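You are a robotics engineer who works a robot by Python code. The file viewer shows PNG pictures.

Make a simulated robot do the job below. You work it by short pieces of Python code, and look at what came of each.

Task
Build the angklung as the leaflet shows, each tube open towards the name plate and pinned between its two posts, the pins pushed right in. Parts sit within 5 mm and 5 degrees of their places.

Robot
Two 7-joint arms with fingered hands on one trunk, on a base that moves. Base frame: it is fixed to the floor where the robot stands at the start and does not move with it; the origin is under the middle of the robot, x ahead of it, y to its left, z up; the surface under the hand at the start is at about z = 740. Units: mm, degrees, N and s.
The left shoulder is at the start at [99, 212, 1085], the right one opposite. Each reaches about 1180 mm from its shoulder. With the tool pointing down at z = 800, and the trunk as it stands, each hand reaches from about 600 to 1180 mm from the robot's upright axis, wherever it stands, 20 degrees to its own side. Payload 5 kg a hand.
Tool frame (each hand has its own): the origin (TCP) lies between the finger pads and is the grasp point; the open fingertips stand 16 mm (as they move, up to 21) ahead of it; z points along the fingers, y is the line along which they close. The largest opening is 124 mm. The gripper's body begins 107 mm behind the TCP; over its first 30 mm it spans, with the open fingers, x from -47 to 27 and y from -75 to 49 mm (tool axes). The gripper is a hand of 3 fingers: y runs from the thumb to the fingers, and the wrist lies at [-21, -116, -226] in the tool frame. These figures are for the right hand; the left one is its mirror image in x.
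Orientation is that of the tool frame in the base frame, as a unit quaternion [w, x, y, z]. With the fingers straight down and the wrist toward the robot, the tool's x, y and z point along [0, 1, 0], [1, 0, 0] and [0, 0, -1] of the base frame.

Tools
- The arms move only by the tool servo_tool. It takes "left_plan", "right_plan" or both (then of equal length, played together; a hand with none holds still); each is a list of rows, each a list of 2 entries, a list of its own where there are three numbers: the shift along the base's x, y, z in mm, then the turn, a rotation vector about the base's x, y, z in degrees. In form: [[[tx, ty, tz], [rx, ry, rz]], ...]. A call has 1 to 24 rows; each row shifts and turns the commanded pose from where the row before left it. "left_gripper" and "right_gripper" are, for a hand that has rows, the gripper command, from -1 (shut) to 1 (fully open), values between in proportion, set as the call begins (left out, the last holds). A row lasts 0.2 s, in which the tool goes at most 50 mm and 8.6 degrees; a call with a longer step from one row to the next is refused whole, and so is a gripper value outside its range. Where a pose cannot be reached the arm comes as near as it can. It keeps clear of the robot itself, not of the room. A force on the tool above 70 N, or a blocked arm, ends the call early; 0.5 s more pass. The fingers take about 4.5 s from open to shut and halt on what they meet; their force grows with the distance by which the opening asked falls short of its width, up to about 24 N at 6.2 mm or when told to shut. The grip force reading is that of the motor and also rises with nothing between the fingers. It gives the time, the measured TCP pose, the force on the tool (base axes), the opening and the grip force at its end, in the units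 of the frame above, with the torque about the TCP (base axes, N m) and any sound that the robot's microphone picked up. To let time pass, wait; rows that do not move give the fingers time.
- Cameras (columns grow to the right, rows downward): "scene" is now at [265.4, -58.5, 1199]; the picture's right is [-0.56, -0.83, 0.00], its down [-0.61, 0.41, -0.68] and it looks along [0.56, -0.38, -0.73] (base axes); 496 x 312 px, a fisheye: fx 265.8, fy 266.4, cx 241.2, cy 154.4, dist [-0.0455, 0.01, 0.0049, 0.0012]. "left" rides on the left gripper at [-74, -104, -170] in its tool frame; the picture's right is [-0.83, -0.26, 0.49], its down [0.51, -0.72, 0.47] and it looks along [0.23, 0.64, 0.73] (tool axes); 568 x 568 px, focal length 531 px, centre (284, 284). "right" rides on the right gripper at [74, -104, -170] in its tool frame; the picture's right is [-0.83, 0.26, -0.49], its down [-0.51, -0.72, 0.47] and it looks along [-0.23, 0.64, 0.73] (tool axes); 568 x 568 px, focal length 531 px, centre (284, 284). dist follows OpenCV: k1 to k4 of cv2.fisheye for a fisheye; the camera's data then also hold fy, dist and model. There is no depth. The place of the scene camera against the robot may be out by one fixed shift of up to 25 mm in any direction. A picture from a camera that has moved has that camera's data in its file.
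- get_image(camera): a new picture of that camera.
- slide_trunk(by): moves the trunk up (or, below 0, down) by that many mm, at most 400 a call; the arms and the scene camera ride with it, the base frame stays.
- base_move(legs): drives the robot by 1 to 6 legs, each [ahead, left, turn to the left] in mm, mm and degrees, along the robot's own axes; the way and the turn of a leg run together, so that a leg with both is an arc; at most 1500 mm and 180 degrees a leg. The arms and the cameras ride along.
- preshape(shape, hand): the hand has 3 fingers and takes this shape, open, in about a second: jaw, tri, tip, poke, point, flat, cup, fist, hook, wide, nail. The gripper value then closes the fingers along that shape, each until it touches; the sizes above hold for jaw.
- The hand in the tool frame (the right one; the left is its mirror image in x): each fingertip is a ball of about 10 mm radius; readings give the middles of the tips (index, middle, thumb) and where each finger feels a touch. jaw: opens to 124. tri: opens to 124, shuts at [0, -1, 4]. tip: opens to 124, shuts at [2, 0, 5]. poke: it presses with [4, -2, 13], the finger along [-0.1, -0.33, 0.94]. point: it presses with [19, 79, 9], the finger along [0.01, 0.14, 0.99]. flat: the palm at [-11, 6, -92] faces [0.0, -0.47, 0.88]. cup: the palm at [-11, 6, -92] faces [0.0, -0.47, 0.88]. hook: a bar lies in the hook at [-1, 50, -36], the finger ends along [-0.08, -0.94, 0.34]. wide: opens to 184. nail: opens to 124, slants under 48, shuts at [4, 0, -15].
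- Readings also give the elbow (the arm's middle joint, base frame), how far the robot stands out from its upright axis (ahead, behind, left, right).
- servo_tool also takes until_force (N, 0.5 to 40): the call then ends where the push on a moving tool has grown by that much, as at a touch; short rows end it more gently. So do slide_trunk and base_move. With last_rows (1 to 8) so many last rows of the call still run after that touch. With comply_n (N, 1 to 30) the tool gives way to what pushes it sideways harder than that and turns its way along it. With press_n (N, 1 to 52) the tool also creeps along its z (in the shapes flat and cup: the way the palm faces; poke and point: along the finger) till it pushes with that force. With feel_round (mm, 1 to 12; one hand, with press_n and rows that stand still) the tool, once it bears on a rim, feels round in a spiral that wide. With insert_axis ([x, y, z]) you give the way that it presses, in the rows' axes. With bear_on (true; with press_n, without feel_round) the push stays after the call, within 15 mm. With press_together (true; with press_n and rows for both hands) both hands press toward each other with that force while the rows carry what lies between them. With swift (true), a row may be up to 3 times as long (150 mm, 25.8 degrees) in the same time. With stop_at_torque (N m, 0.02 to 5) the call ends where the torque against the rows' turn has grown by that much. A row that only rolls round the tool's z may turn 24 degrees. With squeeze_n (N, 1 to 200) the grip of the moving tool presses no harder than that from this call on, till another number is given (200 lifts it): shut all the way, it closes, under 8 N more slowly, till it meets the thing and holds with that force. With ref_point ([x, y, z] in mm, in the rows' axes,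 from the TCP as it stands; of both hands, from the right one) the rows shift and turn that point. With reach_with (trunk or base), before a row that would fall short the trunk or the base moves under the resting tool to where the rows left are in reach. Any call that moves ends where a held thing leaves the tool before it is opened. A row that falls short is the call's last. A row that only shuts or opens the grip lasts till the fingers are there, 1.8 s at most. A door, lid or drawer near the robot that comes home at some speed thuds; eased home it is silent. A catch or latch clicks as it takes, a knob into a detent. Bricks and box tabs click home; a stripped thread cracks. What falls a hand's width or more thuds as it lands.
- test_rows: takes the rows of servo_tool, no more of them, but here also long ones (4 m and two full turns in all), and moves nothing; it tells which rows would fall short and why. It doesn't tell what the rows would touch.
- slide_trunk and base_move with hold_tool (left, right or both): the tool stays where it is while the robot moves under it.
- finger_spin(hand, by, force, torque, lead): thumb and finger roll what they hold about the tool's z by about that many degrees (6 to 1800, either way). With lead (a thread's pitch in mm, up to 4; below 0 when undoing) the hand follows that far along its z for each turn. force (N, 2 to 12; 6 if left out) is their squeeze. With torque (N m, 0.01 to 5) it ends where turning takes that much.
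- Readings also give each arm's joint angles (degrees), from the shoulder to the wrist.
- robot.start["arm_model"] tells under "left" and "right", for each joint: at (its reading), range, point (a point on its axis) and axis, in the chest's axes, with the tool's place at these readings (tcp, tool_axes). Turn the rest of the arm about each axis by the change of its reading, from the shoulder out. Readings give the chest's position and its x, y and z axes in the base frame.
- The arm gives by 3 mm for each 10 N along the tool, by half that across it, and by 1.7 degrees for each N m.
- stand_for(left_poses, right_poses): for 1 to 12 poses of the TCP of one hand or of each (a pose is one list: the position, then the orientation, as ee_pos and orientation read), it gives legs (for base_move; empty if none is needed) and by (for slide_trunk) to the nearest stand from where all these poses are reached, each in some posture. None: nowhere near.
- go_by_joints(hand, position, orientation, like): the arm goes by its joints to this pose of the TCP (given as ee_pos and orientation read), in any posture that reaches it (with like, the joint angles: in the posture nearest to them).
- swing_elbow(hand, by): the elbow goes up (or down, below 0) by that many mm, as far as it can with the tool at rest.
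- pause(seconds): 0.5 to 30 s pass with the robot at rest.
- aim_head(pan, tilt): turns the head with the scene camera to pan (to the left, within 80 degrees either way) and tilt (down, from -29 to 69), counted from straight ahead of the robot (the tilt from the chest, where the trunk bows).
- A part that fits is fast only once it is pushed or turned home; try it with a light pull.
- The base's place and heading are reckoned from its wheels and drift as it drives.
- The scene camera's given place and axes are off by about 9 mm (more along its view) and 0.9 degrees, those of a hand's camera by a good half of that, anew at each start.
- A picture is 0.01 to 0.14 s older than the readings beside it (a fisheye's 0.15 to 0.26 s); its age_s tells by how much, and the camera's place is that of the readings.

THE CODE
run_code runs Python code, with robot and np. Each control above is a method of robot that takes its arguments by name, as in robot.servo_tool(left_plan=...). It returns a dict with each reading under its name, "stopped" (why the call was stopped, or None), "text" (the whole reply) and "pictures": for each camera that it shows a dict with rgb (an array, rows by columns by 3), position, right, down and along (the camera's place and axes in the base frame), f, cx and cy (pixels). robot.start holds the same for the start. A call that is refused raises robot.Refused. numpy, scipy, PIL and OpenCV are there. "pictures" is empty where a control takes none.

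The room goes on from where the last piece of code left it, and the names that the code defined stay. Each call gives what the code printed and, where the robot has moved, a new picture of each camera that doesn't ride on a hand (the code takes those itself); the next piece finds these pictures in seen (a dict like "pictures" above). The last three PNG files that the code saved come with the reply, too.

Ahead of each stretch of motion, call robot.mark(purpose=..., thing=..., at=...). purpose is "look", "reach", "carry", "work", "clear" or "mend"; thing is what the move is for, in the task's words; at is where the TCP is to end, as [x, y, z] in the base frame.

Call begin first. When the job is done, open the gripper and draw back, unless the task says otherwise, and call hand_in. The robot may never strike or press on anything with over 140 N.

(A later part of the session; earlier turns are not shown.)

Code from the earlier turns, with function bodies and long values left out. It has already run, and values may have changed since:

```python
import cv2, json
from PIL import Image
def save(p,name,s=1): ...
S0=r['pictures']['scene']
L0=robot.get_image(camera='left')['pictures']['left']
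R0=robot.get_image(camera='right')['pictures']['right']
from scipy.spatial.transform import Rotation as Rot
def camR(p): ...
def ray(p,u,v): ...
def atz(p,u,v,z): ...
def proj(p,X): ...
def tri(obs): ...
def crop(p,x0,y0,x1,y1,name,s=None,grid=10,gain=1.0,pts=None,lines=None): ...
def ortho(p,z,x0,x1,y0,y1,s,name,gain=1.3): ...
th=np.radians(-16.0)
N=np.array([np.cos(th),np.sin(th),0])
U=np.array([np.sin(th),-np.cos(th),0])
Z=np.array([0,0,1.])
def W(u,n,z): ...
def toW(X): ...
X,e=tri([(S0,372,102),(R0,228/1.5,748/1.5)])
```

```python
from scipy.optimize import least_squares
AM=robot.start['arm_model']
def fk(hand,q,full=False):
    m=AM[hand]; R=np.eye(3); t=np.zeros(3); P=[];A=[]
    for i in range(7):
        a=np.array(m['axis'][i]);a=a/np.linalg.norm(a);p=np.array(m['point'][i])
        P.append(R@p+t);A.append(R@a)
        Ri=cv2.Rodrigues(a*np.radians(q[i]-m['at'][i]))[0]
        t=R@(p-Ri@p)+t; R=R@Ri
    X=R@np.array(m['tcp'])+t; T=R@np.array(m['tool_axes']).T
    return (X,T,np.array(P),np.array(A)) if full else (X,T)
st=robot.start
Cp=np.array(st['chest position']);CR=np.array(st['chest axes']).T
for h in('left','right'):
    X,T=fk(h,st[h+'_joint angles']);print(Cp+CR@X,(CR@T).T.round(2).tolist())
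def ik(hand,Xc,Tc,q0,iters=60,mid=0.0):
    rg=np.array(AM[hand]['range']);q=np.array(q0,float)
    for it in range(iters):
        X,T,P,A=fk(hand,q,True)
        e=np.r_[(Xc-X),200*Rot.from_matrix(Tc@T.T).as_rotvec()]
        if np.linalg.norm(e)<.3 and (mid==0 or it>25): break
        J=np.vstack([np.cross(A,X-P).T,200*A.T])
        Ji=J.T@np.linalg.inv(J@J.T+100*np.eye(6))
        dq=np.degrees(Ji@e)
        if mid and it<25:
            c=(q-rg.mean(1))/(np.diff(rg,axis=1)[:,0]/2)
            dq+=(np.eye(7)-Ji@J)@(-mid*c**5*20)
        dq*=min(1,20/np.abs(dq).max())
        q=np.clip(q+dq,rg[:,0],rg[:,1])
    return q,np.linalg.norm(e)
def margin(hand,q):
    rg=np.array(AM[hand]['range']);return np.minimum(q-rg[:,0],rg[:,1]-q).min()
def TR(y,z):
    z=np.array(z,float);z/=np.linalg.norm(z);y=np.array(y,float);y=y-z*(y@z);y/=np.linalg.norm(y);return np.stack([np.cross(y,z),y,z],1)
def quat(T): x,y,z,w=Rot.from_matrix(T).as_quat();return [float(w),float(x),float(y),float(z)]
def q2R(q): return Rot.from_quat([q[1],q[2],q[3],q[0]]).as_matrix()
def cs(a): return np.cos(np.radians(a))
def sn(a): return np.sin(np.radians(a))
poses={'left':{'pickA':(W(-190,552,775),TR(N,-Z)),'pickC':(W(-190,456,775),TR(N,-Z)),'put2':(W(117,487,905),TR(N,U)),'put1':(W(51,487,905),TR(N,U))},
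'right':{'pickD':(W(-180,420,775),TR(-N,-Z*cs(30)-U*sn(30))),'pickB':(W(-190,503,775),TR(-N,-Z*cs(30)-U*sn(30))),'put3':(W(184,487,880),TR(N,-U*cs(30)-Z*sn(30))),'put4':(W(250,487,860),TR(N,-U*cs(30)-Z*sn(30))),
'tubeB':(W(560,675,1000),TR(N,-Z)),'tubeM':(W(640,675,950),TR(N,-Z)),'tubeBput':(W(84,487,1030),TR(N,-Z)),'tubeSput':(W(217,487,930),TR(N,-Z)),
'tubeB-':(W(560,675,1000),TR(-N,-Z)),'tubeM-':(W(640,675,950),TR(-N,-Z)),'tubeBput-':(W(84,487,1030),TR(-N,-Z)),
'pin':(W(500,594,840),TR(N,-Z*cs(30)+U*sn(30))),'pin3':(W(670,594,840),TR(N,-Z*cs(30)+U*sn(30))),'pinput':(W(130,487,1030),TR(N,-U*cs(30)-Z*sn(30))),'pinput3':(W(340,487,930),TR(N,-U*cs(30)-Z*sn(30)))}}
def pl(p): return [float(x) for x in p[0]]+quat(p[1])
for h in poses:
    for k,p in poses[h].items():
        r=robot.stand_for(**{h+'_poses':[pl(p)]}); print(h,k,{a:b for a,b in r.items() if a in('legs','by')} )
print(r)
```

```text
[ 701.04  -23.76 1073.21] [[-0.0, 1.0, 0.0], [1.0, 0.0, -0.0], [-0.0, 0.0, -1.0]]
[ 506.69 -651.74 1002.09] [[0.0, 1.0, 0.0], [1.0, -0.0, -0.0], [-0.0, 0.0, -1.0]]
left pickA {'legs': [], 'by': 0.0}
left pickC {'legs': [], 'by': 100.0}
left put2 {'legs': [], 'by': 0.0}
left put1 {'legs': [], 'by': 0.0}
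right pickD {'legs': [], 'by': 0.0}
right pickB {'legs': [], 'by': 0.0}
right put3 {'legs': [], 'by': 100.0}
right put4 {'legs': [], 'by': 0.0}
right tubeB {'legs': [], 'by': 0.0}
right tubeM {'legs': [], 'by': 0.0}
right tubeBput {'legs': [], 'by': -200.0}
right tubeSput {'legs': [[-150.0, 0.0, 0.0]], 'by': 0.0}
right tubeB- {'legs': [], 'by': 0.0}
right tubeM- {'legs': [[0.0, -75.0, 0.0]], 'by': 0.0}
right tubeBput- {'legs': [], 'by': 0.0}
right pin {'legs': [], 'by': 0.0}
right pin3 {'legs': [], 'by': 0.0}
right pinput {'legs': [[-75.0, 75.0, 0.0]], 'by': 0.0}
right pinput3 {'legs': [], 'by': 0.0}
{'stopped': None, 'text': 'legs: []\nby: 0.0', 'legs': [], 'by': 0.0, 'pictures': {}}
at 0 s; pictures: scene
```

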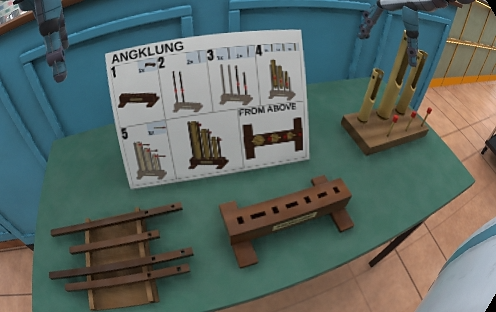

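```python
import time
rng=np.random.default_rng(0)
def chest_for(ub,nb,hd,dz=0):
    Rz=Rot.from_euler('z',hd,degrees=True).as_matrix()
    return W(ub,nb,0)+Rz@(np.array([83.3,0,1096.4+dz])),Rz@np.array(st['chest axes']).T
def best(hand,p,C,n=6):
    cp,cr=C;Xc=cr.T@(p[0]-cp);Tc=cr.T@p[1];rg=np.array(AM[hand]['range']);out=[]
    for i in range(n):
        q0=np.array([50,60,-30,100,0,0,0.])+rng.normal(size=7)*np.array([25,30,30,10,80,50,80])
        q,e=ik(hand,Xc,Tc,np.clip(q0,rg[:,0],rg[:,1]),iters=35,mid=1)
        if e<1:
            el=cp+cr@fk(hand,q,True)[2][3]
            out.append((margin(hand,q),q,el))
    out.sort(key=lambda a:-a[0]);return out
t=time.time()
for cfg in [(150,-150,-16,0),(150,-250,-16,0),(150,-150,-16,150)]:
    C=chest_for(*cfg);print(cfg)
    for h in poses:
        for k,p in poses[h].items():
            o=best(h,p,C,4)
            print('  ',h,k,*( (round(o[0][0]),o[0][1].round(),toW(o[0][2]).round()) if o else ('none',)))
print(time.time()-t)
```

```text
(150, -150, -16, 0)
   left pickA 23 [ 67.  62. -29. 121.  47. -78.  42.] [-476.   97.  894.]
   left pickC 10 [ 84.  82. -58. 134.  48. -65.  59.] [-531.   35. 1032.]
   left put2 16 [ 100.   66.  -90.  128.  -67.  -16. -135.] [-483.  157.  985.]
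   left put1 18 [ 41.  45. -12. 126.  91. -27.  52.] [-395.   13.  745.]
   right pickD 24 [109.   1. -81.  81. -65.  79.  65.] [338. 410. 951.]
   right pickB 18 [ 107.   -5.  -74.   64.  111.  -89. -123.] [288. 401. 941.]
   right put3 11 [ 51.  23.  -8. 133.  53. -73.  60.] [541.  94. 664.]
   right put4 13 [-47. 109.  64. 131.  22. -13. 131.] [ 805.  133. 1089.]
   right tubeB 30 [-18. 117.  60.  97.  85. -59.  36.] [ 773.  160. 1213.]
   right tubeM 45 [119.  69. -70.  93.  74. -70.  24.] [ 797.  150. 1072.]
   right tubeBput 22 [ 145.   27.  -87.  120. -106.   93.  -88.] [ 548.  367. 1232.]
   right tubeSput 13 [126.  45. -79. 131.  60. -95.  83.] [ 673.  315. 1088.]
   right tubeB- none
   right tubeM- none
   right tubeBput- 4 [ 136.   15.  -83.   83.  135. -111. -101.] [ 453.  413. 1168.]
   right pin 19 [104.  59. -68. 119.  35. -96.  41.] [754. 210. 992.]
   right pin3 32 [-14. 112.  37. 112.  47. -63.  48.] [ 797.  122. 1189.]
   right pinput 10 [ 77.  32. -23. 134.  55. -76.  85.] [600. 245. 791.]
   right pinput3 15 [  7. 115.   9. 129.  71.   8.  92.] [ 794.   79. 1247.]
(150, -250, -16, 0)
   left pickA 38 [ 109.   64.  -79.  106. -125.   61. -131.] [-477.   82. 1021.]
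   left pickC 24 [  97.   72.  -68.  120. -129.   65. -127.] [-507.   11. 1011.]
   left put2 30 [  86.   56.  -66.  114. -103.   -1. -100.] [-442.   81.  906.]
   left put1 31 [ 106.   65.  -91.  113. -117.  -15.  -79.] [-479.   72. 1002.]
   right pickD 20 [118.  -3. -90.  62. -51.  81.  50.] [ 300.  320. 1015.]
   right pickB 9 [119. -14. -93.  34. -47.  91.  36.] [ 209.  301. 1029.]
   right put3 26 [  79.   50.  -46.  118. -119.   40. -102.] [714.  90. 865.]
   right put4 27 [  86.   62.  -59.  117. -108.   27. -109.] [768.  57. 936.]
   right tubeB 38 [121.  52. -64.  79.  67. -77.  23.] [ 720.  168. 1071.]
   right tubeM 39 [110.  54. -51.  75.  64. -76.  14.] [ 730.  150. 1021.]
   right tubeBput 22 [138.  25. -83. 107.  67. -93.  80.] [ 534.  286. 1183.]
   right tubeSput 24 [122.  41. -76. 117.  57. -91.  72.] [ 650.  233. 1066.]
   right tubeB- none
   right tubeM- none
   right tubeBput- 2 [ 145.    8. -101.   61.  -39.  113.   59.] [ 390.  306. 1230.]
   right pin 17 [ 87.  41. -40. 103.  19. -98.  19.] [659. 160. 870.]
   right pin3 39 [106.  63. -68.  97.  39. -76.  25.] [ 774.   84. 1014.]
   right pinput 24 [ 89.  38. -37. 120.  60. -61.  83.] [641. 175. 870.]
   right pinput3 29 [ 89.  70. -53. 115.  96. -31.  53.] [802.  12. 987.]
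(150, -150, -16, 150)
   left pickA 30 [ 47.  46. -16. 114.  31. -73.  30.] [-399.   46.  907.]
   left pickC 18 [ 41.  66. -26. 126.  31. -63.  50.] [-491.   -2. 1026.]
   left put2 28 [  71.   58.  -71.  116. -110.  -15. -108.] [-450.  120. 1011.]
   left put1 30 [  83.   66.  -85.  114. -118.  -24.  -94.] [-482.  118. 1078.]
   right pickD 23 [102.   0. -89.  74. -68.  73.  55.] [ 327.  386. 1038.]
   right pickB 17 [105.  -6. -88.  55. -63.  79.  44.] [ 274.  388. 1062.]
   right put3 20 [  47.   44.  -31.  124. -130.   38. -115.] [682.  48. 891.]
   right put4 23 [  39.   44.  -19.  121. -116.   38. -131.] [688.  -0. 887.]
   right tubeB 29 [ 113.   67.  -74.  100. -116.   64. -143.] [ 787.  168. 1194.]
   right tubeM 50 [ 89.  66. -48.  94.  62. -64.  24.] [ 788.  138. 1123.]
   right tubeBput 20 [130.  27. -91. 124.  57. -93.  97.] [ 548.  391. 1265.]
   right tubeSput 13 [ 118.   45.  -93.  131. -137.   86.  -91.] [ 676.  308. 1182.]
   right tubeB- 4 [133. -12. 108.  52.  51. 111. -40.] [ 298.  423. 1282.]
   right tubeM- 2 [124.  -4.  94.  43.  64. 113. -44.] [ 366.  429. 1211.]
   right tubeBput- 19 [ 136.   16. -101.   87.  -46.   96.   69.] [ 460.  414. 1306.]
   right pin 26 [ 53.   4.   2. 114. -19. -89. -19.] [400. 119. 787.]
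   right pin3 36 [ 64.  63. -36. 108.  23. -74.  27.] [ 780.   85. 1042.]
   right pinput 11 [  75.   50.  -47.  133. -137.   46.  -86.] [710. 174. 993.]
   right pinput3 21 [-25. 112.  25. 123.  91.  14.  59.] [ 800.  134. 1299.]
1.7192721366882324
at 0 s; pictures: none, as the robot has not moved
```

```python
def orthoW(p,z,u0,u1,n0,n1,s,name=None,gain=1.3,g=10,lines=None):
    ns=np.arange(n1,n0,-1/s); us=np.arange(u0,u1,1/s)
    Nn,Uu=np.meshgrid(ns,us,indexing='ij')
    P=Uu.ravel()[:,None]*U+Nn.ravel()[:,None]*N+z*Z
    uv=proj(p,P).reshape(*Uu.shape,2).astype(np.float32)
    im=cv2.remap(np.clip(p['rgb']*float(gain),0,255).astype(np.uint8),uv[...,0],uv[...,1],cv2.INTER_CUBIC)
    if g:
      for n in range(int(n0//g+1)*g,int(n1),g):
        cv2.putText(im,str(n),(2,int((n1-n)*s)+4),0,.38,(255,255,0),1)
        for u in range(int(u0//g+1)*g,int(u1),g): cv2.circle(im,(int(round((u-u0)*s)),int(round((n1-n)*s))),1,(255,255,0),-1)
      for u in range(int(u0//g+1)*g,int(u1),g): cv2.putText(im,str(u),(int((u-u0)*s)-12,12),0,.38,(255,255,0),1)
    if lines is not None:
        for ln in lines:
            q=np.array([[(a[0]-u0)*s*16,(n1-a[1])*s*16] for a in ln]).round().astype(np.int32)
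            cv2.polylines(im,[q],False,(0,255,255),1,cv2.LINE_AA,4)
    if name: Image.fromarray(im).save(name)
    return im
b=toW(atz(R0,127.5,497,768));print(b)
for z in (900,920,940,950): print(toW(atz(R0,217,438,z)))
orthoW(R0,925,455,515,645,705,15,'a.png',g=5)
orthoW(S0,780,-350,-30,390,580,4,'b.png',g=20)
def angw(p,a,b):
    d1=ray(p,*a)[1][:2];d2=ray(p,*b)[1][:2];return abs(np.arctan2(d1[0]*d2[1]-d1[1]*d2[0],d1@d2))
for nm,a,b_,c in [('s',(362,102),(372.7,106),(466,674)),('b',(385,90),(396.7,96),(553,674)),('m',(403,90),(411.5,98),(636,674))]:
    print(nm,angw(S0,a,b_)*np.linalg.norm((W(*c,0)-S0['position'])[:2]))
```

```text
[487.2  666.32 768.  ]
[491.11 680.33 900.  ]
[487.78 670.44 920.  ]
[484.46 660.54 940.  ]
[482.8 655.6 950. ]
s 31.60683163926932
b 38.33721623363403
m 34.65612813008492
at 0 s; pictures: a.png, b.png
```

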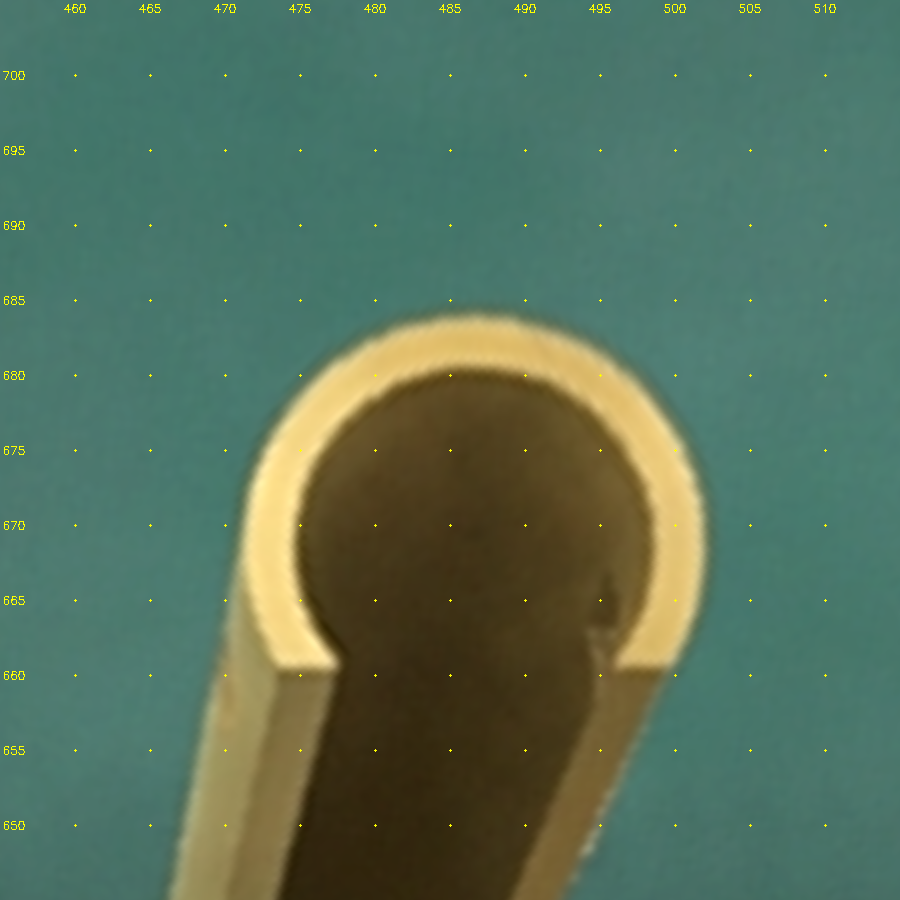

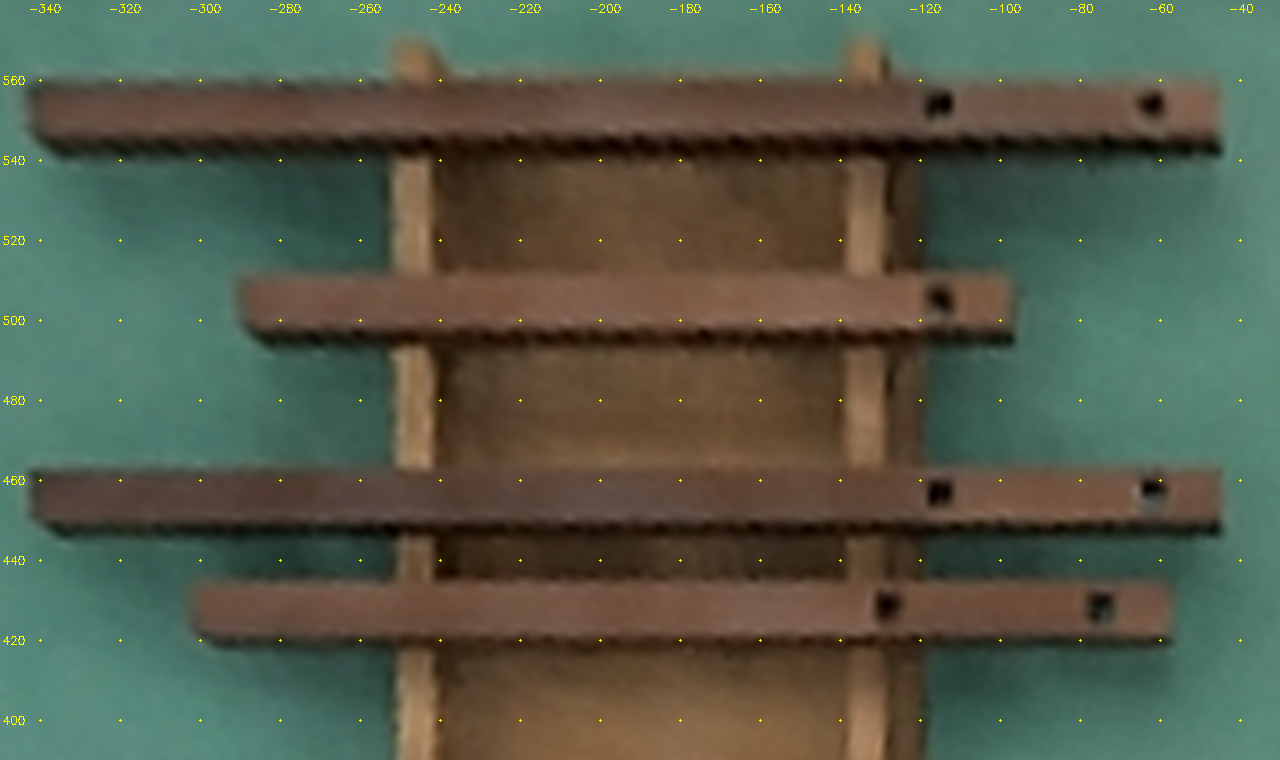

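```python
def T2(a): return TR(-N,-Z*cs(a)-U*sn(a))
poses={'left':{'pickA':(W(-175,550,775),TR(N,-Z)),'pickC':(W(-175,452,775),TR(N,-Z)),'put2':(W(132,485,905),TR(N,U)),'put1':(W(66,485,905),TR(N,U))},
'right':{'pickD':(W(-160,415,775),T2(25)),'pickB':(W(-175,500,775),T2(25)),'put3':(W(199,485,880),TR(N,-U*cs(25)-Z*sn(25))),'put4':(W(265,485,860),TR(N,-U*cs(25)-Z*sn(25))),
'tubeB':(W(571,668,1070),T2(20)),'tubeM':(W(655,668,1020),T2(20)),'tubeBput':(W(99,485,1060),T2(20)),'tubeSput':(W(232,485,930),T2(20)),
'pin':(W(520,590,840),TR(N,-Z*cs(25)+U*sn(25))),'pin3':(W(690,590,840),TR(N,-Z*cs(25)+U*sn(25))),'pinput':(W(145,485,1030),TR(N,-U*cs(25)-Z*sn(25))),'pinput3':(W(355,485,930),TR(N,-U*cs(25)-Z*sn(25)))}}
t=time.time();res=[]
for ub in (150,250,350,450):
  for nb in(-100,-200):
    for hd in(-16,10):
      for dz in(150,280):
        C=chest_for(ub,nb,hd,dz);m=[]
        for h in poses:
            for k,p in poses[h].items():
                o=best(h,p,C,4);m.append(round(o[0][0]) if o else -1)
        res.append(((ub,nb,hd,dz),m));print((ub,nb,hd,dz),m[:4],m[4:8],m[8:12],m[12:],min(m))
print(time.time()-t)
```

```text
(150, -100, -16, 150) [22, 11, 22, 23] [25, 20, 16, 19] [-1, -1, 18, 25] [23, 31, 5, 18] -1
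(150, -100, -16, 280) [33, 23, 37, 38] [23, 16, 29, 33] [3, 2, 30, 32] [32, 40, 13, 29] 2
(150, -100, 10, 150) [36, 22, 34, 35] [42, 40, 9, 14] [12, -1, 25, 24] [14, 26, -1, 14] -1
(150, -100, 10, 280) [46, 33, 49, 50] [46, 46, 22, 28] [1, 15, 27, 30] [24, 35, 5, 26] 1
(150, -200, -16, 150) [36, 23, 34, 35] [21, 11, 28, 31] [-1, -1, 22, 21] [33, 45, 19, 30] -1
(150, -200, -16, 280) [46, 34, 49, 50] [16, -1, 40, 44] [-1, -1, 24, 30] [40, 53, 26, 40] -1
(150, -200, 10, 150) [46, 36, 47, 49] [39, 42, 19, 24] [4, -1, 23, 29] [27, 38, 8, 24] -1
(150, -200, 10, 280) [48, 46, 36, 47] [48, 44, 32, 37] [-1, 6, 26, 22] [36, 47, 16, 35] -1
(250, -100, -16, 150) [28, 16, 25, 28] [13, 6, 16, 17] [5, 6, 28, 37] [22, 24, 7, 13] 5
(250, -100, -16, 280) [38, 28, 40, 42] [9, -1, 29, 31] [8, 5, 32, 34] [31, 34, 15, 24] -1
(250, -100, 10, 150) [40, 27, 36, 38] [46, 42, 6, 9] [-1, 18, 31, 26] [11, 18, -1, 7] -1
(250, -100, 10, 280) [50, 38, 46, 46] [41, 38, 20, 24] [24, 25, 31, 32] [21, 27, 5, 19] 5
(250, -200, -16, 150) [41, 28, 36, 39] [7, -1, 28, 29] [-1, -1, 22, 24] [27, 40, 20, 26] -1
(250, -200, -16, 280) [51, 39, 51, 54] [-1, -1, 40, 42] [-1, -1, 25, 27] [34, 44, 28, 36] -1
(250, -200, 10, 150) [53, 40, 50, 32] [45, 39, 17, 20] [9, -1, 27, 25] [25, 31, 8, 18] -1
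(250, -200, 10, 280) [41, 36, 37, 46] [40, 31, 30, 33] [1, 4, 28, 32] [33, 40, 16, 29] 1
(350, -100, -16, 150) [35, 25, 30, 35] [-1, -1, 19, 18] [5, 4, 30, 31] [16, 20, 12, 11] -1
(350, -100, -16, 280) [46, 36, 44, 49] [-1, -1, 31, 32] [5, 10, 30, 36] [29, 31, 20, 23] -1
(350, -100, 10, 150) [47, 34, 40, 45] [34, 30, 7, 8] [21, -1, 33, 30] [11, 13, -1, 3] -1
(350, -100, 10, 280) [58, 45, 48, 46] [30, 23, 21, 23] [25, 14, 31, 36] [21, 23, 8, 15] 8
(350, -200, -16, 150) [49, 36, 41, 46] [-1, -1, 31, 30] [-1, -1, 15, 25] [20, 37, 25, 24] -1
(350, -200, -16, 280) [49, 46, 56, 52] [-1, -1, 43, 43] [5, 1, 24, 29] [29, 39, 13, 35] -1
(350, -200, 10, 150) [35, 47, 45, 40] [32, 22, 18, 19] [-1, 2, 19, 31] [22, 26, 11, 14] -1
(350, -200, 10, 280) [10, 58, 40, 34] [25, -1, 31, 32] [18, 20, 30, 33] [28, 35, 18, 25] -1
(450, -100, -16, 150) [46, 36, 37, 43] [-1, -1, 24, 22] [9, 9, 16, 33] [23, 22, 17, 13] -1
(450, -100, -16, 280) [56, 46, 52, 22] [-1, -1, 37, 35] [18, 14, 17, 28] [18, 31, 27, 24] -1
(450, -100, 10, 150) [48, 44, 46, 19] [20, 10, 12, 11] [5, 20, 37, 38] [14, 11, 6, 2] 2
(450, -100, 10, 280) [51, 38, 43, 42] [12, -1, 25, 25] [15, 15, 37, 34] [24, 21, 14, 15] -1
(450, -200, -16, 150) [59, 46, 44, 45] [-1, -1, 36, 34] [-1, 0, 11, 28] [17, 32, 27, 25] -1
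(450, -200, -16, 280) [70, 57, 52, 46] [-1, -1, 43, 31] [6, 6, 10, 26] [27, 32, 29, 36] -1
(450, -200, 10, 150) [57, 57, 42, 3] [13, -1, 9, 21] [13, 1, 28, 33] [22, 24, 16, 13] -1
(450, -200, 10, 280) [52, 60, 41, 35] [-1, -1, 35, 34] [16, 4, 23, 32] [27, 33, 24, 25] -1
17.148995399475098
at 0 s; pictures: none, as the robot has not moved
```

```python
PICS={'S0':S0,'L0':L0,'R0':R0}; STATE={'S0':st,'L0':st,'R0':st}
cur=dict(st)
def upd(r,show=True):
    global cur
    cur=dict(cur);cur.update({k:v for k,v in r.items() if k!='pictures'})
    if show: print(r['text'])
    return r
def snap(cam,name):
    p=robot.get_image(camera=cam)['pictures'][cam];PICS[name]=p;STATE[name]=dict(cur);return p
robot.mark(purpose='reach',thing='first long post',at=[float(x) for x in W(-175,550,775)])
r=upd(robot.slide_trunk(by=260,hold_tool='left'))
S1=snap('scene','S1');R1=snap('right','R1');L1=snap('left','L1')
robot.mark(purpose='look',thing='floor where the robot will stand',at=cur['left_ee_pos'])
r=upd(robot.aim_head(pan=-80,tilt=55),False)
S2=snap('scene','S2')
save(S1,'a.png',2.5);save(R1,'b.png',1.5);save(S2,'c.png',2.5)
print({k:v for k,v in S2.items() if k!='rgb'})
```

```text
clock: 4.5
left_ee_pos: [700.8, -23.6, 1073.5]
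left_orientation: [0.0, 0.707, 0.707, -0.001]
left_wrist_force: [0.0, -0.3, 0.2]
left_moment: [0.01, 0.01, -0.01]
left_grip_width: 123.4
left_gripper_force: 0.1
left_shape: jaw
left_fingertips: [[-9.5, 71.3, 3.9], [16.7, 72.5, 5.5], [-0.2, -72.2, 1.8]]
left_joint angles: [85.7, 28.8, -74.6, 108.3, 41.2, -90.5, 72.5]
left_elbow: [449.1, 413.7, 1223.5]
right_ee_pos: [507.9, -651.2, 1261.8]
right_orientation: [-0.002, 0.707, 0.707, 0.0]
right_wrist_force: [0.1, -0.4, -0.7]
right_moment: [0.01, 0.01, 0.0]
right_grip_width: 123.8
right_gripper_force: 0.1
right_shape: jaw
right_fingertips: [[8.3, 70.3, 4.2], [-15.6, 71.7, 5.4], [0.3, -71.4, 2.0]]
right_joint angles: [11.5, 146.8, -40.4, 107.5, 12.2, 23.7, 118.6]
right_elbow: [73.0, -493.6, 1735.5]
trunk travel left (down, up): [-534.0, 30.0]
robot x, y, heading: [1.0, 1.1, 0.2]
stands out: [797.0, 260.0, 493.0, 742.0]
chest position: [10.0, 0.2, 1354.3]
chest axes: [[0.9714, 0.0001, -0.2374], [-0.0001, 1.0, 0.0], [0.2374, 0.0, 0.9714]]
head pan, tilt: [-33.9, 47.3]
{'position': array([  83.7,  -92.2, 1473.8]), 'right': array([-0.98, -0.17,  0.  ]), 'down': array([-0.14,  0.81, -0.57]), 'along': array([ 0.1 , -0.56, -0.82]), 'f': 265.8, 'cx': 241.2, 'cy': 154.4, 'fy': 266.4, 'dist': array([-0.05,  0.01,  0.  ,  0.  ]), 'model': 'fisheye', 'age_s': 0.171}
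at 6 s; pictures: scene, a.png, b.png, c.png
```

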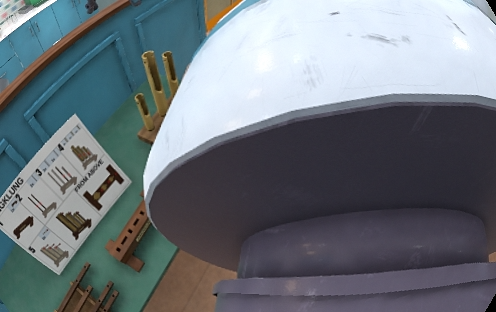

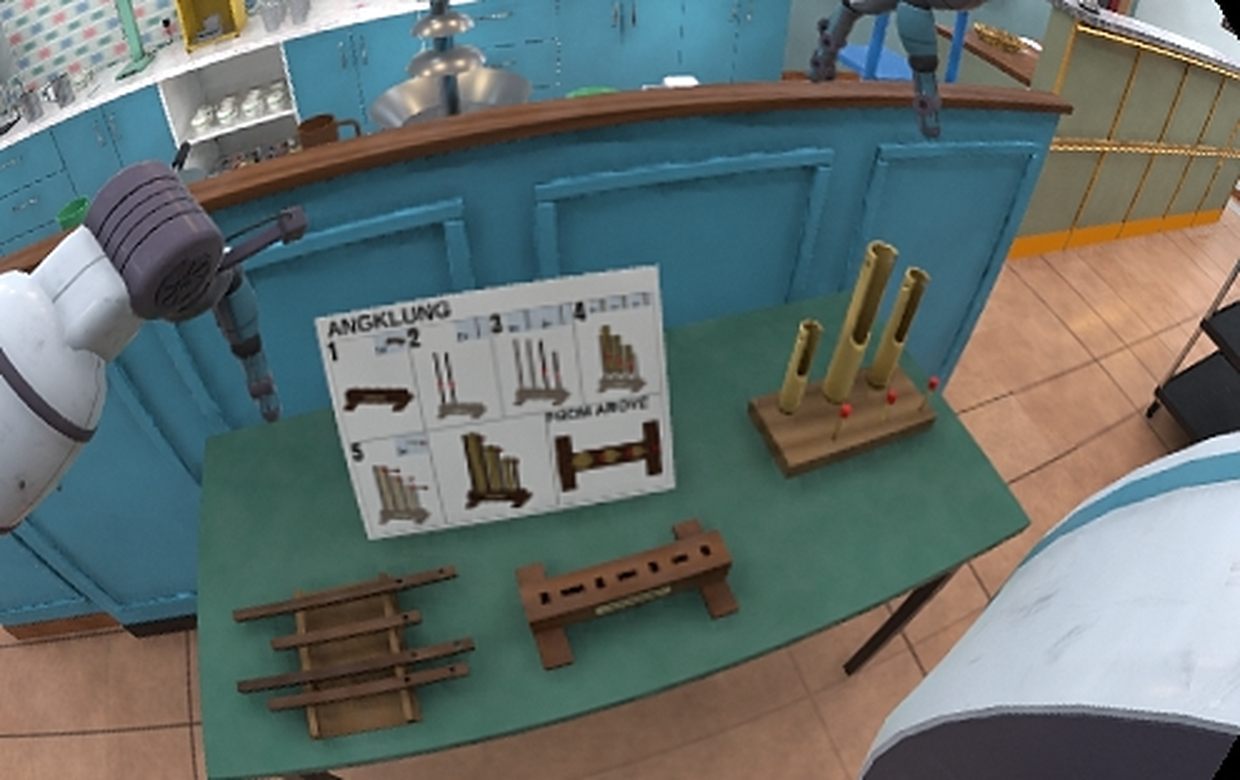

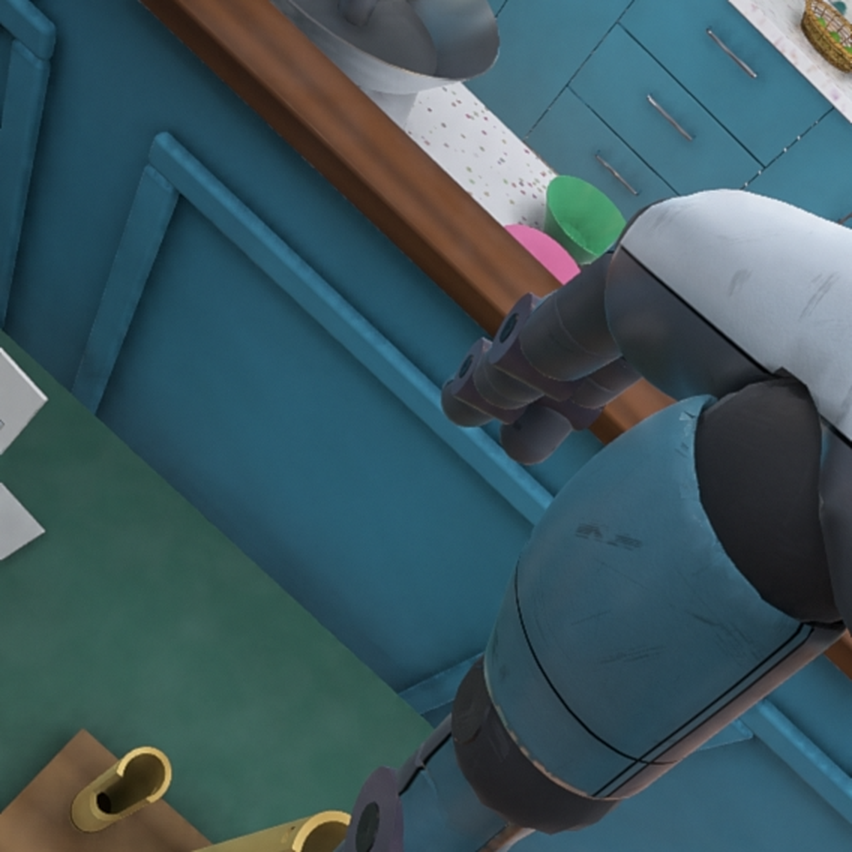

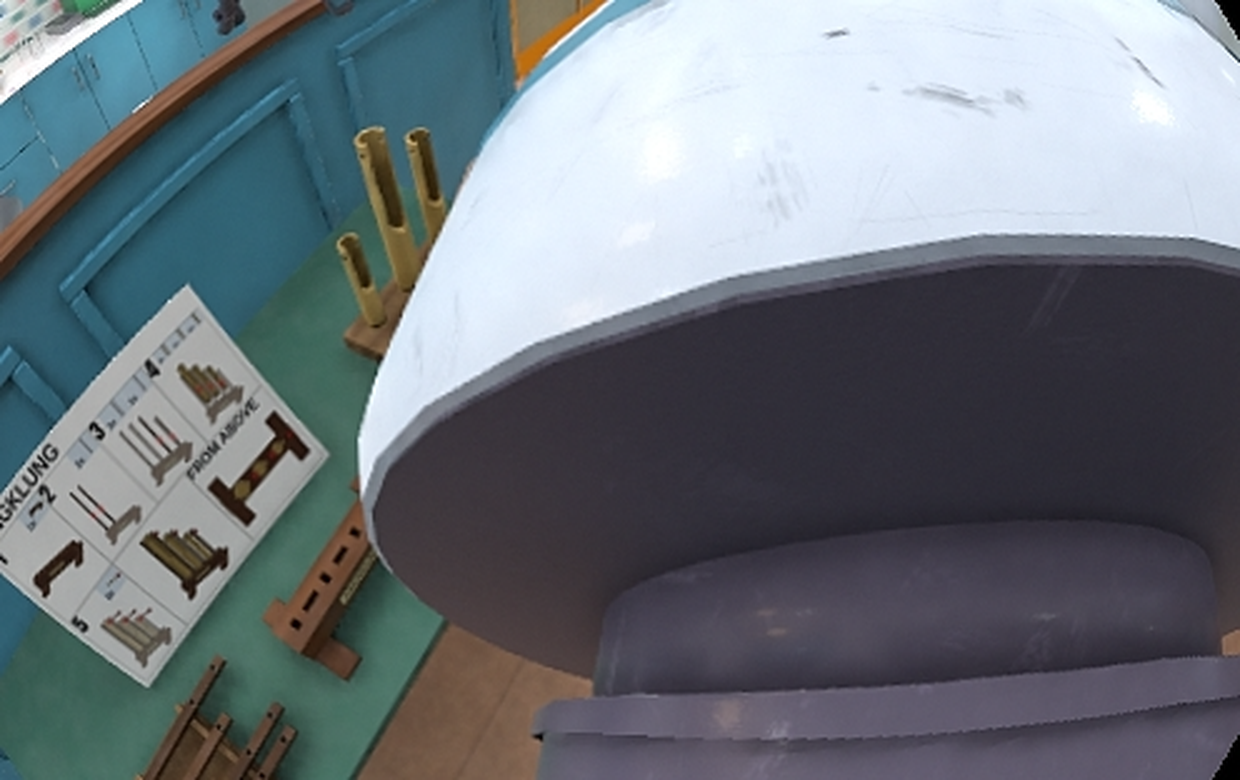

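```python
CP0=np.array(cur['chest position']);CR0=np.array(cur['chest axes']).T
def chest_for(ub,nb,hd,dz=0):
    Rz=Rot.from_euler('z',hd,degrees=True).as_matrix()
    return W(ub,nb,0)+Rz@CP0,Rz@CR0
def sweep(hand,Xc,Tc,q,steps=25,ds=4):
    # walk the null space both ways
    out=[q];rg=np.array(AM[hand]['range'])
    for sg in(1,-1):
        qq=q.copy();prev=None
        for i in range(steps):
            X,T,P,A=fk(hand,qq,True);J=np.vstack([np.cross(A,X-P).T,200*A.T]);nv=np.linalg.svd(J)[2][-1]
            if prev is None: nv=nv*sg*np.sign(nv[np.argmax(abs(nv))])
            elif nv@prev<0: nv=-nv
            prev=nv;qn=qq+nv*ds*2
            if margin(hand,qn)<0: break
            qq,e=ik(hand,Xc,Tc,qn,iters=4)
            if e>1: break
            out.append(qq)
    return out
def allsol(hand,p,C,n=10):
    cp,cr=C;Xc=cr.T@(p[0]-cp);Tc=cr.T@p[1];rg=np.array(AM[hand]['range']);out=[]
    for i in range(n):
        q0=np.array([70,40,-60,90,0,0,0.])+rng.normal(size=7)*np.array([30,30,30,20,90,80,90])
        q,e=ik(hand,Xc,Tc,np.clip(q0,rg[:,0],rg[:,1]),iters=35,mid=1)
        if e<1 and not any(np.abs(q-o).max()<8 for o in out): out+=sweep(hand,Xc,Tc,q)
    return sorted(out,key=lambda q:-margin(hand,q))
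t=time.time()
for cfg in [(250,-60,10),(250,-130,10),(300,-100,5),(350,-60,0),(350,-130,10),(350,-100,5),(300,-130,20),(400,-130,10)]:
    C=chest_for(*cfg);m=[]
    for h in poses:
        for k,p in poses[h].items():
            o=allsol(h,p,C,12);m.append(round(margin(h,o[0])) if o else -1)
    print(cfg,m[:4],m[4:8],m[8:12],m[12:],min(m))
print(time.time()-t)
```

```text
(250, -60, 10) [54, 41, 52, 50] [39, 34, 21, 23] [24, 19, 38, 35] [22, 27, 6, 18] 6
(250, -130, 10) [56, 50, 49, 47] [37, 28, 28, 30] [10, 13, 39, 41] [31, 36, 14, 25] 10
(300, -100, 5) [61, 47, 51, 48] [24, 9, 27, 29] [15, 15, 42, 43] [29, 31, 14, 22] 9
(350, -60, 0) [56, 44, 53, 49] [12, -1, 26, 27] [18, 17, 43, 44] [28, 27, 15, 18] -1
(350, -130, 10) [58, 58, 44, 43] [21, -1, 30, 30] [14, 14, 40, 42] [32, 32, 18, 23] -1
(350, -100, 5) [66, 51, 49, 45] [16, -1, 28, 29] [17, 16, 42, 43] [30, 30, 17, 21] -1
(300, -130, 20) [44, 56, 43, 39] [43, 36, 25, 27] [9, 24, 41, 42] [27, 31, 12, 21] 9
(400, -130, 10) [59, 63, 43, 42] [-1, -1, 32, 31] [17, 17, 41, 43] [32, 31, 21, 22] -1
16.829049587249756
at 6 s; pictures: none, as the robot has not moved
```

```python
for cfg in [(270,-110,12),(280,-130,15)]:
    Rz=Rot.from_euler('z',cfg[2],degrees=True).as_matrix();o=W(cfg[0],cfg[1],0);print(cfg,o)
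    C=chest_for(*cfg)
    for h in poses:
        for k,p in poses[h].items():
            r=robot.stand_for(**{h+'_poses':[pl((Rz.T@(p[0]-o),Rz.T@p[1]))]})
            s=allsol(h,p,C,16)
            a=[q for q in s if q[5]<0][:1];b=[q for q in s if q[5]>0][:1]
            print(' ',h,k,r['legs'],r['by'],*[(round(margin(h,q)),q.round().astype(int).tolist()) for q in a+b])
```

```text
(270, -110, 12) [-180.16 -229.22    0.  ]
  left pickA [] -100.0 (56, [76, 33, -89, 79, 49, -38, 33]) (35, [86, 32, -107, 79, -129, 30, -136])
  left pickC [] 0.0 (50, [72, 44, -89, 94, 41, -40, 41]) (25, [70, 44, -86, 94, -139, 41, -141])
  left put2 [] 0.0 (42, [36, 19, -43, 82, 121, -45, -3]) (48, [70, 30, -99, 82, 25, 33, 121])
  left put1 [] -100.0 (42, [36, 19, -35, 78, 119, -53, -3]) (46, [72, 33, -100, 78, 22, 39, 126])
  right pickD [] -100.0 (37, [78, 14, -92, 63, 117, -63, -127]) (38, [76, 15, -90, 63, -65, 64, 54])
  right pickB [] -300.0 (30, [78, 7, -88, 41, 120, -73, -139]) (30, [79, 7, -90, 41, -59, 73, 41])
  right put3 [] 0.0 (25, [4, 57, -28, 119, -22, -19, 144]) (25, [-5, 17, 7, 119, -128, 36, -140])
  right put4 [] 0.0 (27, [-9, 56, -14, 117, -21, -9, 140]) (27, [-12, 30, 6, 117, -117, 24, -141])
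  right tubeB [[75.0, 0.0, 0.0]] 0.0 (9, [121, 73, -122, 71, 130, -106, -163]) (22, [-34, 125, 3, 70, -21, 92, -2])
  right tubeM [[75.0, -75.0, 0.0]] 0.0 (3, [-40, 122, 1, 63, 158, -93, 169]) (22, [-40, 123, -1, 63, -21, 93, -12])
  right tubeBput [] 0.0 (36, [100, 49, -93, 98, 128, -78, -115]) (41, [109, 48, -106, 98, -45, 72, 60])
  right tubeSput [] 0.0 (41, [89, 61, -96, 102, 122, -74, -128]) (42, [93, 60, -101, 102, -56, 73, 50])
  right pin [] 0.0 (28, [13, 6, 25, 116, -18, -81, -7]) (9, [108, 74, -137, 116, -155, 73, -90])
  right pin3 [] 0.0 (32, [11, 10, 43, 112, -3, -76, -20]) (4, [34, 93, -64, 112, -160, 58, -100])
  right pinput [] 0.0 (12, [11, -10, 20, 132, 37, -72, 34]) (12, [6, 9, 9, 132, -143, 59, -127])
  right pinput3 [] 0.0 (22, [-39, 97, -5, 122, -76, -38, -138]) (22, [-38, 95, -6, 122, 103, 36, 41])
(280, -130, 15) [-202.14 -233.32    0.  ]
  left pickA [] -100.0 (50, [76, 27, -88, 72, 54, -38, 26]) (31, [92, 24, -116, 72, -120, 25, -138])
  left pickC [] 0.0 (55, [53, 33, -57, 89, 40, -52, 16]) (29, [80, 38, -98, 89, -135, 36, -139])
  left put2 [] -100.0 (39, [40, 16, -46, 76, 123, -47, -5]) (46, [72, 25, -101, 76, 24, 36, 125])
  left put1 [] -100.0 (39, [41, 16, -40, 72, 123, -54, -5]) (43, [74, 27, -103, 72, 22, 42, 129])
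  right pickD [] -200.0 (39, [76, 16, -88, 61, 115, -66, -128]) (39, [77, 16, -89, 61, -64, 65, 52])
  right pickB [[75.0, 75.0, 0.0]] -100.0 (31, [77, 8, -83, 37, 117, -76, -140]) (31, [80, 8, -92, 37, -54, 73, 38])
  right put3 [] 0.0 (26, [2, 57, -24, 118, -22, -18, 144]) (26, [-5, 17, 9, 118, -128, 36, -139])
  right put4 [] 0.0 (29, [-11, 55, -11, 115, -20, -9, 140]) (29, [-12, 30, 8, 115, -117, 24, -140])
  right tubeB [[75.0, -75.0, 0.0]] 0.0 (8, [120, 75, -120, 68, 129, -107, -163]) (11, [130, 73, -136, 68, -46, 104, 14])
  right tubeM [[75.0, -75.0, 0.0]] 0.0 (16, [121, 30, 131, 60, -144, -99, 134]) (16, [120, 30, 130, 60, 36, 99, -46])
  right tubeBput [] 0.0 (35, [97, 51, -89, 96, 127, -80, -115]) (41, [107, 50, -104, 96, -46, 74, 60])
  right tubeSput [] 0.0 (40, [90, 63, -97, 100, 124, -74, -130]) (42, [96, 62, -105, 100, -54, 72, 48])
  right pin [] 0.0 (29, [13, 9, 25, 115, -16, -82, -3]) (10, [26, -11, 43, 115, 154, 73, 152])
  right pin3 [] 0.0 (33, [11, 11, 44, 111, -3, -76, -19]) (5, [41, 94, -71, 111, -159, 57, -99])
  right pinput [] 0.0 (13, [11, -6, 20, 131, 38, -70, 38]) (13, [7, 8, 13, 131, -142, 60, -129])
  right pinput3 [] 0.0 (23, [-35, 100, -12, 121, -75, -43, -135]) (23, [-27, 47, 17, 121, -105, 14, -136])
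at 6 s; pictures: scene
```

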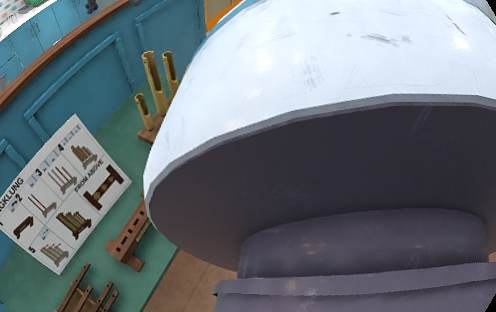

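```python
def Cnow(): return np.array(cur['chest position']),np.array(cur['chest axes']).T
C=Cnow()
for h in poses:
    for k,p in list(poses[h].items())[:4]:
        r=robot.stand_for(**{h+'_poses':[pl(p)]})
        s=allsol(h,p,C,20)
        a=[q for q in s if q[5]<0][:1];b=[q for q in s if q[5]>0][:1]
        print(' ',h,k,r['legs'],r['by'],*[(round(margin(h,q)),q.round().astype(int).tolist(),toW(C[0]+C[1]@fk(h,q,True)[2][3]).round()) for q in a+b])
crop(S1,80,195,310,312,'a.png',gain=1.4,s=6)
crop(S1,280,85,400,200,'b.png',gain=1.4)
crop(R1,0,200,260,568,'c.png',gain=1.4,grid=20,s=3)
```

```text
left pickA [] 0.0 (33, [20, 12, -29, 111, 4, -74, 17], array([-314.,   23.,  884.])) (3, [88, 34, -118, 111, -161, 57, -86], array([-550.,  285., 1223.]))
  left pickC [] 0.0 (21, [3, 2, -17, 123, -2, -74, 1], array([-202.,  -88.,  873.]))
  left put2 [] 0.0 (40, [39, 27, -76, 104, -119, -6, -120], array([-446.,  110.,  955.])) (40, [34, 25, -69, 104, -9, 3, 127], array([-425.,   80.,  935.]))
  left put1 [] 0.0 (39, [49, 35, -86, 105, -116, -15, -115], array([-512.,  134., 1013.])) (39, [34, 32, -67, 105, -12, 7, 132], array([-471.,   63.,  957.]))
  right pickD [] 0.0 (42, [58, 34, -77, 102, 94, -71, -117], array([ 343.,  439., 1059.])) (42, [60, 34, -79, 102, -85, 70, 63], array([ 343.,  445., 1068.]))
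  right pickB [] 0.0 (46, [71, 31, -88, 89, 107, -68, -126], array([ 306.,  492., 1119.])) (51, [75, 31, -94, 89, -69, 64, 52], array([ 302.,  505., 1141.]))
  right put3 [] 0.0 (25, [-17, 87, -30, 119, -106, -30, -124], array([ 652.,  224., 1299.])) (25, [-35, 58, 9, 119, -26, 12, 142], array([ 633.,   42., 1157.]))
  right put4 [] 0.0 (32, [-31, 91, -21, 112, -114, -39, -114], array([ 650.,  238., 1323.])) (32, [-32, 91, -20, 112, 66, 39, 66], array([ 650.,  238., 1323.]))
at 6 s; pictures: scene, a.png, b.png, c.png
```

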